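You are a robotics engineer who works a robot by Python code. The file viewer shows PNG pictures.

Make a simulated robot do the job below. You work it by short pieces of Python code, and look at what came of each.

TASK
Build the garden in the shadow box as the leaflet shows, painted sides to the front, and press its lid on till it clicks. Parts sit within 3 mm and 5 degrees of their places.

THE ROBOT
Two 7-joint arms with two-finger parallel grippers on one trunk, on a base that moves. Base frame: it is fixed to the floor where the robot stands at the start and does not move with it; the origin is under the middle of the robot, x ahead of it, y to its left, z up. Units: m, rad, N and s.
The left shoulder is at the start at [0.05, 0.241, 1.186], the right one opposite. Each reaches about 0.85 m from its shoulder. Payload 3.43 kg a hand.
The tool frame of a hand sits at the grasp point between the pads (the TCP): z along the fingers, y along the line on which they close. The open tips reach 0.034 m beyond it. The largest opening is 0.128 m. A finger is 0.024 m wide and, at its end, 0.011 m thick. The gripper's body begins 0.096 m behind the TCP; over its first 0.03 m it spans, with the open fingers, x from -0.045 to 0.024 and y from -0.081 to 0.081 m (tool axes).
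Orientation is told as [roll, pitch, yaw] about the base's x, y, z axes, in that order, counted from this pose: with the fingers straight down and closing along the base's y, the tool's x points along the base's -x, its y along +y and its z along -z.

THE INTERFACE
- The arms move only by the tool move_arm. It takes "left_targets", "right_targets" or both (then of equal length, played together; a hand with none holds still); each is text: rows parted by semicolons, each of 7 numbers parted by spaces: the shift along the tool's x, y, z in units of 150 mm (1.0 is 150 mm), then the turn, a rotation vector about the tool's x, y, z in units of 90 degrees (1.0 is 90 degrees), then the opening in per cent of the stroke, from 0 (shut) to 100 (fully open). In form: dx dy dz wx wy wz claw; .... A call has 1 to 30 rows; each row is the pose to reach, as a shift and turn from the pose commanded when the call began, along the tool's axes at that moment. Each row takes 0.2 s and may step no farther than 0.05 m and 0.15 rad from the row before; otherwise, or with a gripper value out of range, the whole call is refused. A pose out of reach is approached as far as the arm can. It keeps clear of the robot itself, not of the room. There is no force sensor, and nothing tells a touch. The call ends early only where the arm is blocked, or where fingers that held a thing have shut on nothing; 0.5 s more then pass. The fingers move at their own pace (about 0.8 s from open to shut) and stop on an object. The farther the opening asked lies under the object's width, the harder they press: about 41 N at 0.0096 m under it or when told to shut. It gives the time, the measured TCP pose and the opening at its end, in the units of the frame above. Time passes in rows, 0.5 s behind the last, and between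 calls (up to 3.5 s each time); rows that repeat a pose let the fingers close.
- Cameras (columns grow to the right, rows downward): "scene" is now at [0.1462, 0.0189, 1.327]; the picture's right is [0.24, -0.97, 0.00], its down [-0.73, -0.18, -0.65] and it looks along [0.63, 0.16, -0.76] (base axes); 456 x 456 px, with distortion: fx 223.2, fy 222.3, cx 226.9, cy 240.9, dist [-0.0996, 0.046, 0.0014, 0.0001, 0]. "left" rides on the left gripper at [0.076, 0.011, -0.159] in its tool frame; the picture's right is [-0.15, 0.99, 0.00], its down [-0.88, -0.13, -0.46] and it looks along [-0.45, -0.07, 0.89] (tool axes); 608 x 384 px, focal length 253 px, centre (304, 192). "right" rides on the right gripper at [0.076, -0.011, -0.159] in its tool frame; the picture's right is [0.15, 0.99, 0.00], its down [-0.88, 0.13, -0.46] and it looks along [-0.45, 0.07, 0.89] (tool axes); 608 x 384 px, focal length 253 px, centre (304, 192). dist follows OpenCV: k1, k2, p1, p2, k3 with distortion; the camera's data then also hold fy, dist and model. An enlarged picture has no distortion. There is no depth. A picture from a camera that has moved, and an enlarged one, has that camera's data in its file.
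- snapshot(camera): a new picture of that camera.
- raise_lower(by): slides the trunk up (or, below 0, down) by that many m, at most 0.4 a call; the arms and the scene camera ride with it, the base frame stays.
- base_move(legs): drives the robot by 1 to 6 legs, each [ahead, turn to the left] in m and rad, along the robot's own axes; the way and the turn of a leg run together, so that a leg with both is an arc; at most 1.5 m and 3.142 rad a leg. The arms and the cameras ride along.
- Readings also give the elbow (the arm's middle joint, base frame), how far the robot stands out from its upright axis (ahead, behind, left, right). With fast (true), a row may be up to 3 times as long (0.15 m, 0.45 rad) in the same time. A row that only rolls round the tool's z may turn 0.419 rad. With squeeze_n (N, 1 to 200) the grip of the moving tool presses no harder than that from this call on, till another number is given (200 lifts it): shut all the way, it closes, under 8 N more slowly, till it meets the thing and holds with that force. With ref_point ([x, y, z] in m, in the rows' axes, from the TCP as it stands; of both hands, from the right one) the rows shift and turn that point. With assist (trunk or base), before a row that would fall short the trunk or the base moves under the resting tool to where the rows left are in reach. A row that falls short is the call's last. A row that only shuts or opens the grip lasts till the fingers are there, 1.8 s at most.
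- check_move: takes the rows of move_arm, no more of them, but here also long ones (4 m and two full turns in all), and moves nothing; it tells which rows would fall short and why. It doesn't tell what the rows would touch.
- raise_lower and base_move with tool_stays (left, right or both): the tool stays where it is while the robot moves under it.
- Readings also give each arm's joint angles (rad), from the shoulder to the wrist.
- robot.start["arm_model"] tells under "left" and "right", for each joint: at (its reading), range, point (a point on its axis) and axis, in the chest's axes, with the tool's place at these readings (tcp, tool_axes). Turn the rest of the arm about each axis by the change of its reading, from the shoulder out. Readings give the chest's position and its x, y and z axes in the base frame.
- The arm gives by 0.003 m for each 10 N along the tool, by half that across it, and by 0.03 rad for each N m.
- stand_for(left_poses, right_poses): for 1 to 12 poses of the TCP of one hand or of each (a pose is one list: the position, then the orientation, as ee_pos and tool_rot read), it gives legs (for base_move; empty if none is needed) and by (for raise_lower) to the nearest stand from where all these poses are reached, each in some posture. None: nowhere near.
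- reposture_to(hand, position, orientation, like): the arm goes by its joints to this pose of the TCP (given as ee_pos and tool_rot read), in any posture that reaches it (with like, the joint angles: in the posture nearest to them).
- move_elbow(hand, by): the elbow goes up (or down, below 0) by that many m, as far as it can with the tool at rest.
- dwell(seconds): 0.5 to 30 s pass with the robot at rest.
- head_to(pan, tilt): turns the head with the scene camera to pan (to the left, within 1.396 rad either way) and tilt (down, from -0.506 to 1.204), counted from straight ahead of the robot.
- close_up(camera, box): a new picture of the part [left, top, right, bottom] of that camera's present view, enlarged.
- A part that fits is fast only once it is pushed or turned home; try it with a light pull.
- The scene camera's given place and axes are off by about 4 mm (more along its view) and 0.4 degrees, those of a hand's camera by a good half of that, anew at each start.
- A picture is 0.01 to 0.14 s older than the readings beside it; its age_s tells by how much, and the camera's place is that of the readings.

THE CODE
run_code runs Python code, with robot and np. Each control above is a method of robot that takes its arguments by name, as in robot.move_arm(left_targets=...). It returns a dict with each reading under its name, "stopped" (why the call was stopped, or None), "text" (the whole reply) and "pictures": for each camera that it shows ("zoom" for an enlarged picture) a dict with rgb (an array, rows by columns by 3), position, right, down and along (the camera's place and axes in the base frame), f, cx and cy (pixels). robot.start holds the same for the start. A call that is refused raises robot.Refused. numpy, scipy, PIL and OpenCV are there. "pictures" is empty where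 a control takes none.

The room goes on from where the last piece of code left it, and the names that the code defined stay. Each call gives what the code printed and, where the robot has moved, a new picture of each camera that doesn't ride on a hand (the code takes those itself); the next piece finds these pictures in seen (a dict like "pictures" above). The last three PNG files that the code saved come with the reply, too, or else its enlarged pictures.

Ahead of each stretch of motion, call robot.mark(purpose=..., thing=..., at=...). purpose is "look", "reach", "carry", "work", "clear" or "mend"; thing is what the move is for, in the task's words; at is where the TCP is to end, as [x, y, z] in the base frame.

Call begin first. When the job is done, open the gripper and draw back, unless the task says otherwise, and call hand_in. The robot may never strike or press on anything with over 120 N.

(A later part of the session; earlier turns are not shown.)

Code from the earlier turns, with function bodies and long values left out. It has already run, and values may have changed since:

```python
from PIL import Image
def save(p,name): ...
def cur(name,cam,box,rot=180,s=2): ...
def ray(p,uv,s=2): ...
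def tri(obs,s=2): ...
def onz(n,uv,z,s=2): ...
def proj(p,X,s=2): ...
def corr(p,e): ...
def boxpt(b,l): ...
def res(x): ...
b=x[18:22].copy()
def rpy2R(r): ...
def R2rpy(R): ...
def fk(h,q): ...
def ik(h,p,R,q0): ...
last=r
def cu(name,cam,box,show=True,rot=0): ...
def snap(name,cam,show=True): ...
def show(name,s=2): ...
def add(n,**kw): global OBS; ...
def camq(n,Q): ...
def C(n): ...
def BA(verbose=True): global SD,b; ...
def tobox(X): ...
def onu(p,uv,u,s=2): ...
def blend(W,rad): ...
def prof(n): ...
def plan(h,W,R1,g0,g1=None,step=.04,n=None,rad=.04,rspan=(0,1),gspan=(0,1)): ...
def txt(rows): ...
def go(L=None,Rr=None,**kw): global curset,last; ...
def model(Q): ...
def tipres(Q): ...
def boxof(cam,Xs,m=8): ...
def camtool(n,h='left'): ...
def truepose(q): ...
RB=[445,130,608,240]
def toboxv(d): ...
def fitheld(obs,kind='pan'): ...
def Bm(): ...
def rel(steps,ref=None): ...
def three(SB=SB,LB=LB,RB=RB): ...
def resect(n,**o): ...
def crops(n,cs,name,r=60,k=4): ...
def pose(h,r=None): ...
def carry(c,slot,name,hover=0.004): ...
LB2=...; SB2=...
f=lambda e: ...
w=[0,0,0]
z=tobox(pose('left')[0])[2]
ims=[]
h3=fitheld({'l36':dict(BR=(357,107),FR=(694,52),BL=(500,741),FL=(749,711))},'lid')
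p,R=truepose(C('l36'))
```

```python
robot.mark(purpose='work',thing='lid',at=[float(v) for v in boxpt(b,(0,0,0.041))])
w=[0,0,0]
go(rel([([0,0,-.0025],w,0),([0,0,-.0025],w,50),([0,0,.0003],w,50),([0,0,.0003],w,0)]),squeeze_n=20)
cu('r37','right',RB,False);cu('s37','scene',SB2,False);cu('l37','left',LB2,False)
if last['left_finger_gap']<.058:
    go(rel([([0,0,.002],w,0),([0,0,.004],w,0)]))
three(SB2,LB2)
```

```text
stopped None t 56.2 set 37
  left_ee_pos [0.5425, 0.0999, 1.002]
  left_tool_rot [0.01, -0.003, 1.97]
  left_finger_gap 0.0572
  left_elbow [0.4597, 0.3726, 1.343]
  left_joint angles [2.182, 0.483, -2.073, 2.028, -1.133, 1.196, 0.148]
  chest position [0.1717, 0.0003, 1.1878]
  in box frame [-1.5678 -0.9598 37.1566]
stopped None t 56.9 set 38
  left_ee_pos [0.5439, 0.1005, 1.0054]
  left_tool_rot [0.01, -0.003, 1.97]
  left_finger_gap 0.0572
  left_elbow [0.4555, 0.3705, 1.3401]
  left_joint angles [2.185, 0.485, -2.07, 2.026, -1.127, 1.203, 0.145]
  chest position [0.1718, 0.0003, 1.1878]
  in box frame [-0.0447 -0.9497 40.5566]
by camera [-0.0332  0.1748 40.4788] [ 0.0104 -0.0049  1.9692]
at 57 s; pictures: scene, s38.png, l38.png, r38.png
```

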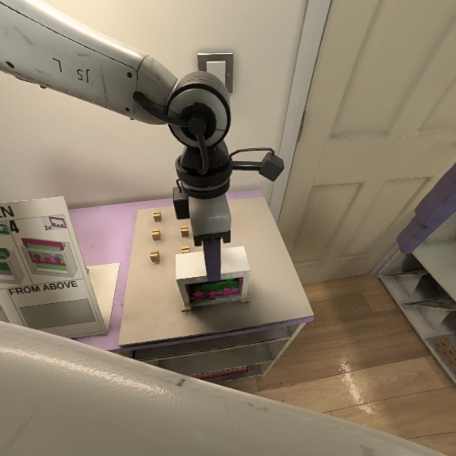

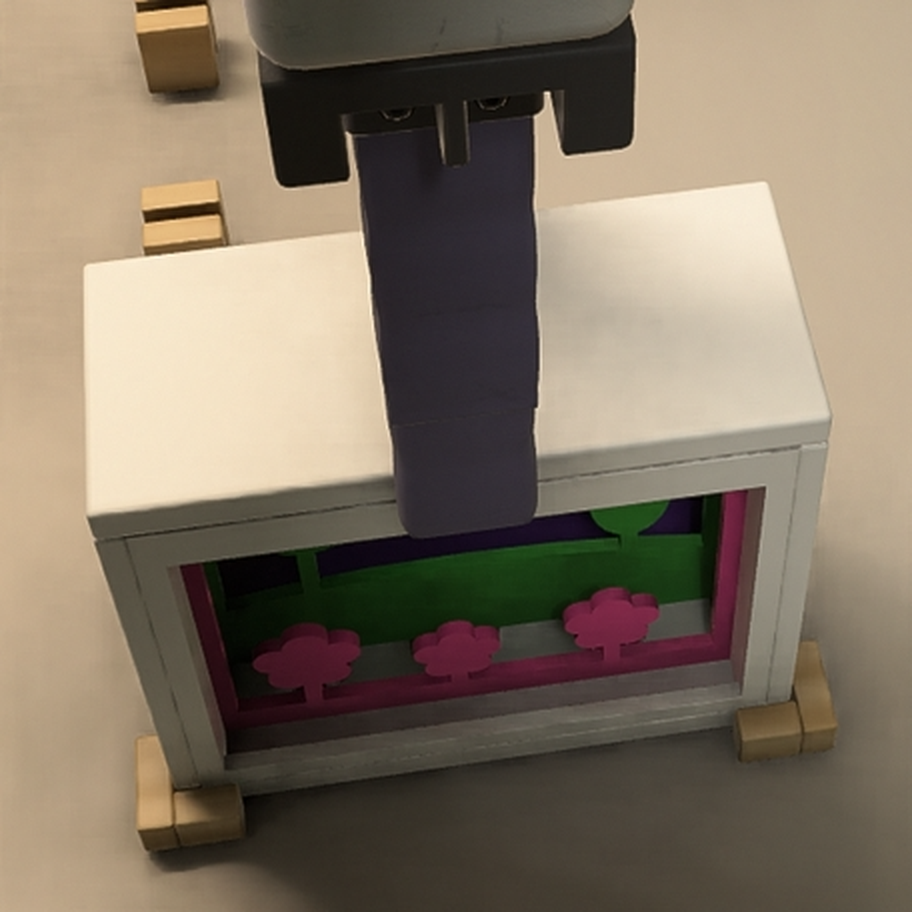

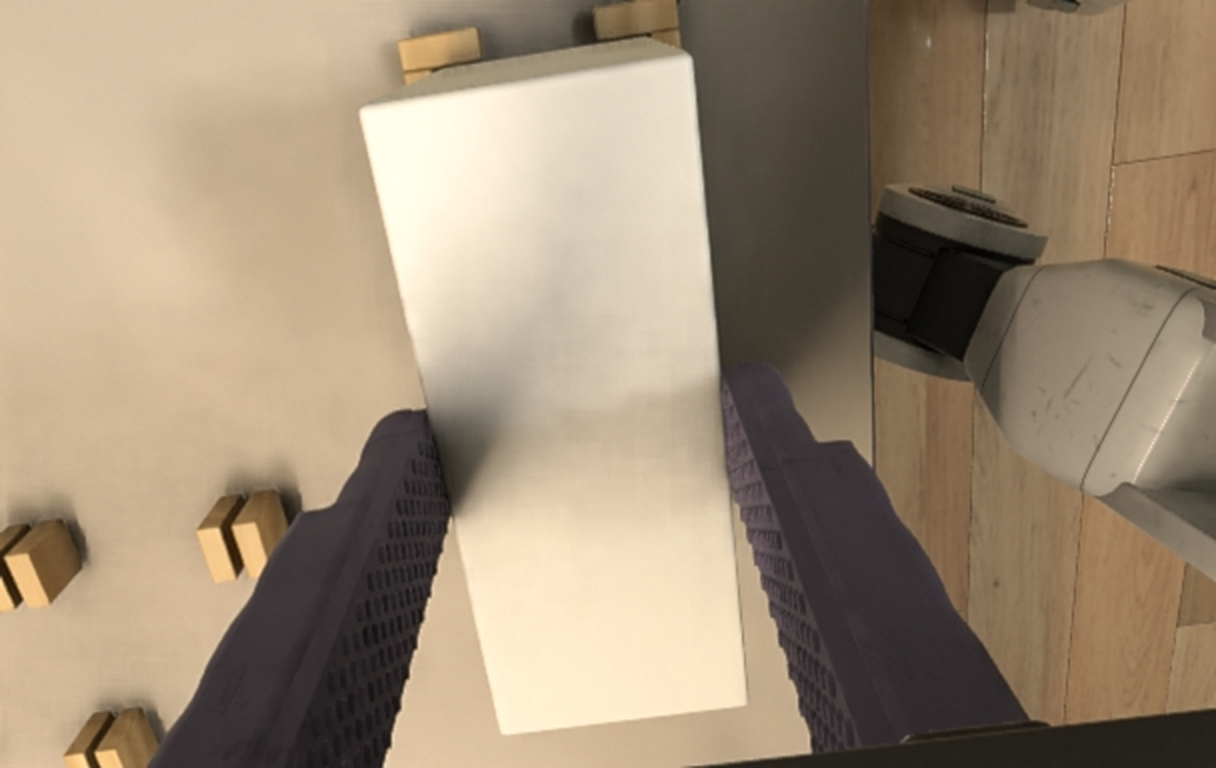

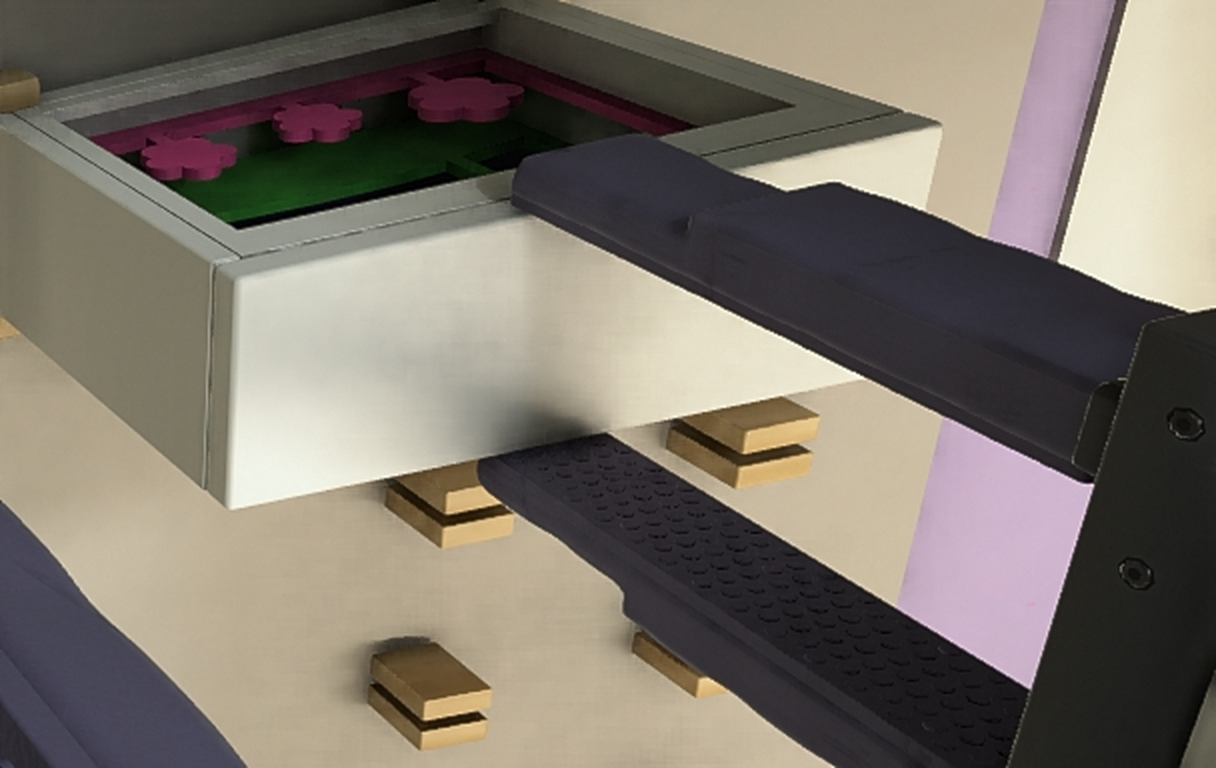

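```python
w=[0,0,0]
robot.mark(purpose='work',thing='lid',at=[float(v) for v in boxpt(b,(0,0,0.037))])
go(rel([([0,0,-.003],w,0),([0,0,-.005],w,0)]))
robot.mark(purpose='clear',thing='lid',at=[float(v) for v in boxpt(b,(0,0,0.157))])
go(rel([([0,0,0],w,70)]+[([0,0,.12*f],w,70) for f in prof(6)]))
three(SB2,LB2)
```

```text
stopped None t 57.4 set 39
  left_ee_pos [0.5433, 0.101, 1.0016]
  left_tool_rot [0.008, -0.001, 1.97]
  left_finger_gap 0.0572
  left_elbow [0.4584, 0.3695, 1.3424]
  left_joint angles [2.182, 0.485, -2.072, 2.028, -1.134, 1.196, 0.148]
  chest position [0.1717, 0.0003, 1.1879]
  in box frame [-0.4038 -0.2561 36.7566]
stopped None t 59.8 set 40
  left_ee_pos [0.5424, 0.101, 1.121]
  left_tool_rot [0.01, -0.001, 1.97]
  left_finger_gap 0.0892
  left_elbow [0.4238, 0.3769, 1.3818]
  left_joint angles [2.351, 0.51, -1.916, 1.881, -0.901, 1.461, 0.042]
  chest position [0.1717, 0.0003, 1.1872]
  in box frame [ -1.2334   0.0929 156.1566]
by camera [  0.1754  -0.5869 156.7898] [ 0.0108 -0.0038  1.9709]
at 60 s; pictures: scene, s40.png, l40.png, r40.png
```

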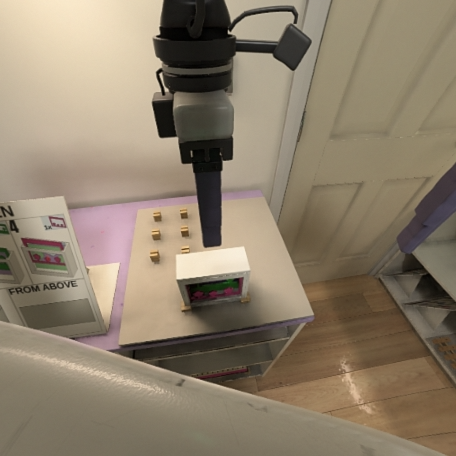

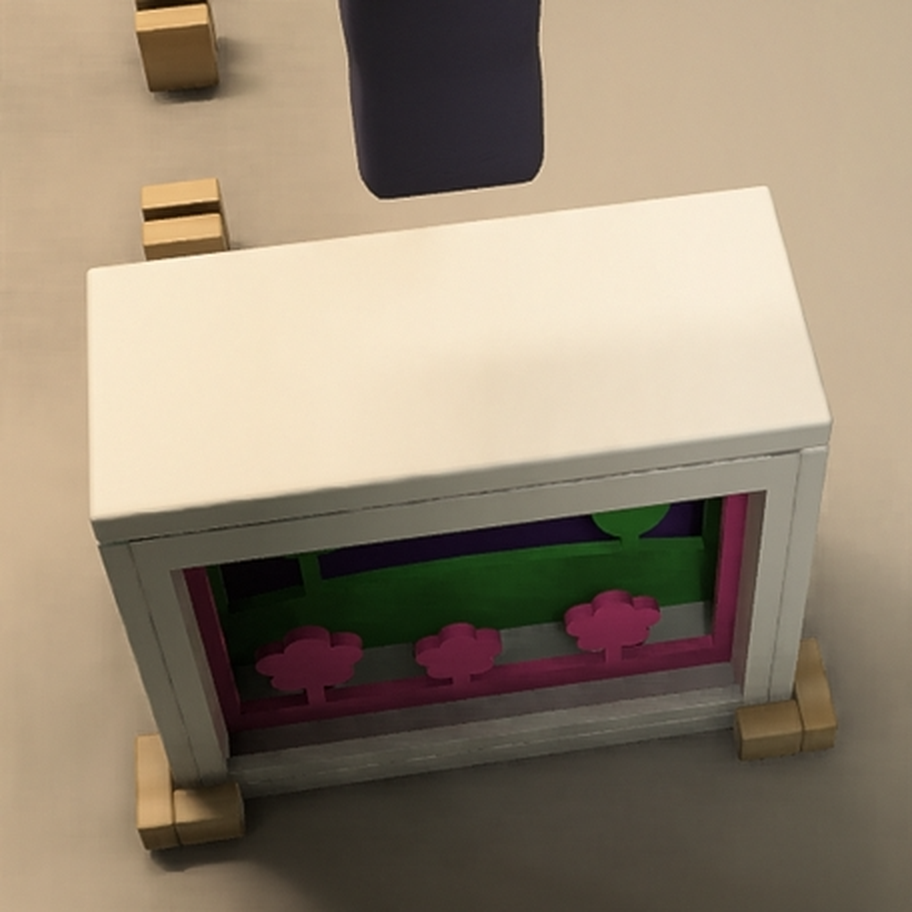

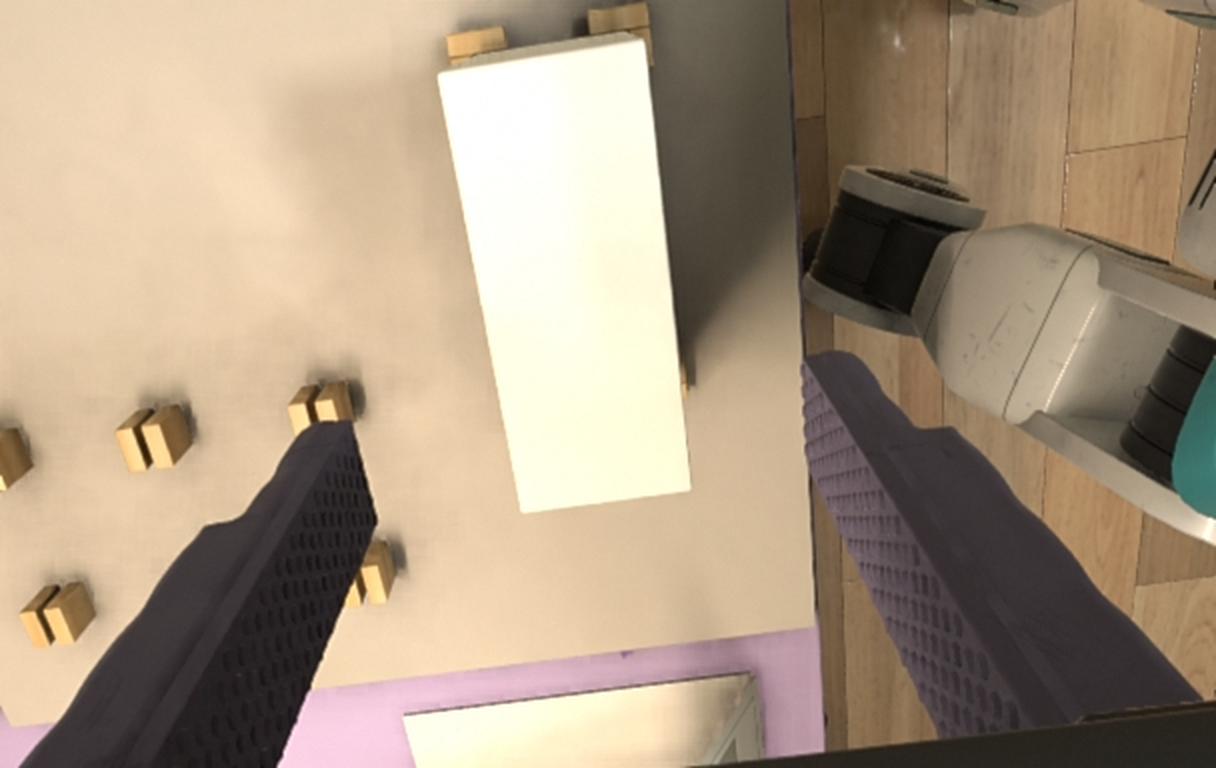

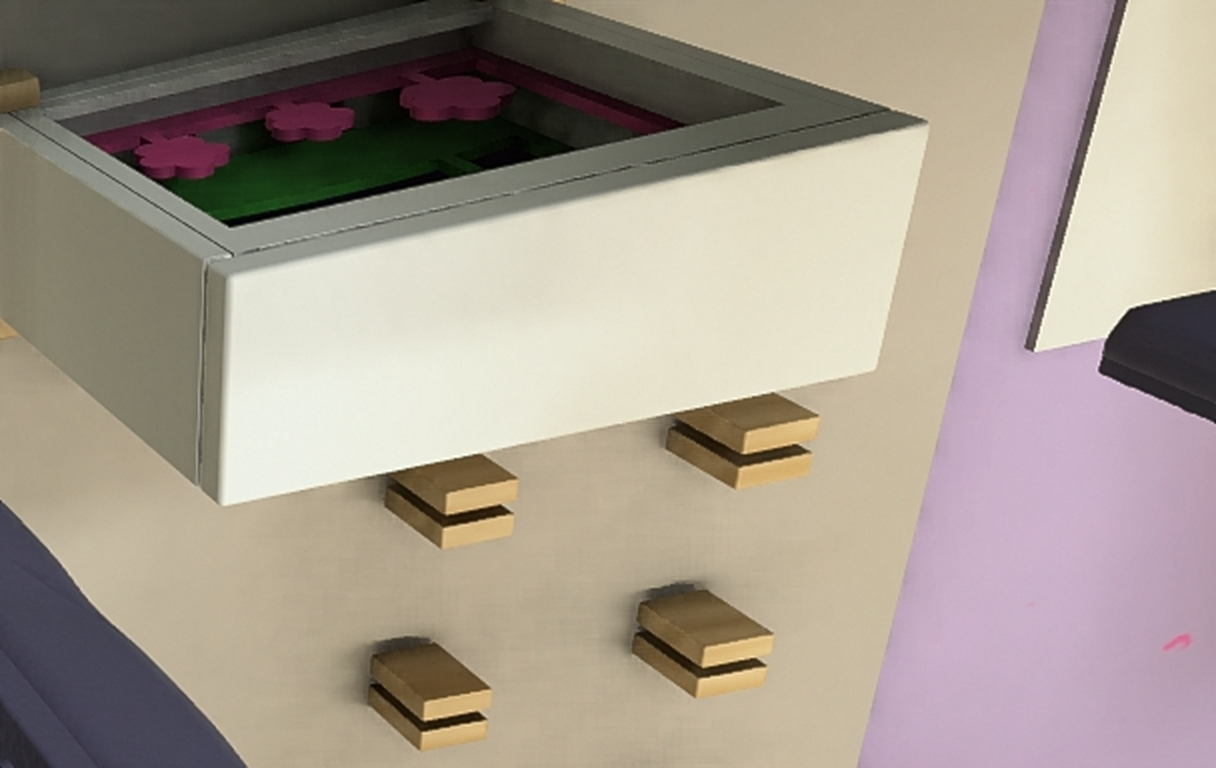

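Request:
hand_in()

```text
Handed in.
```

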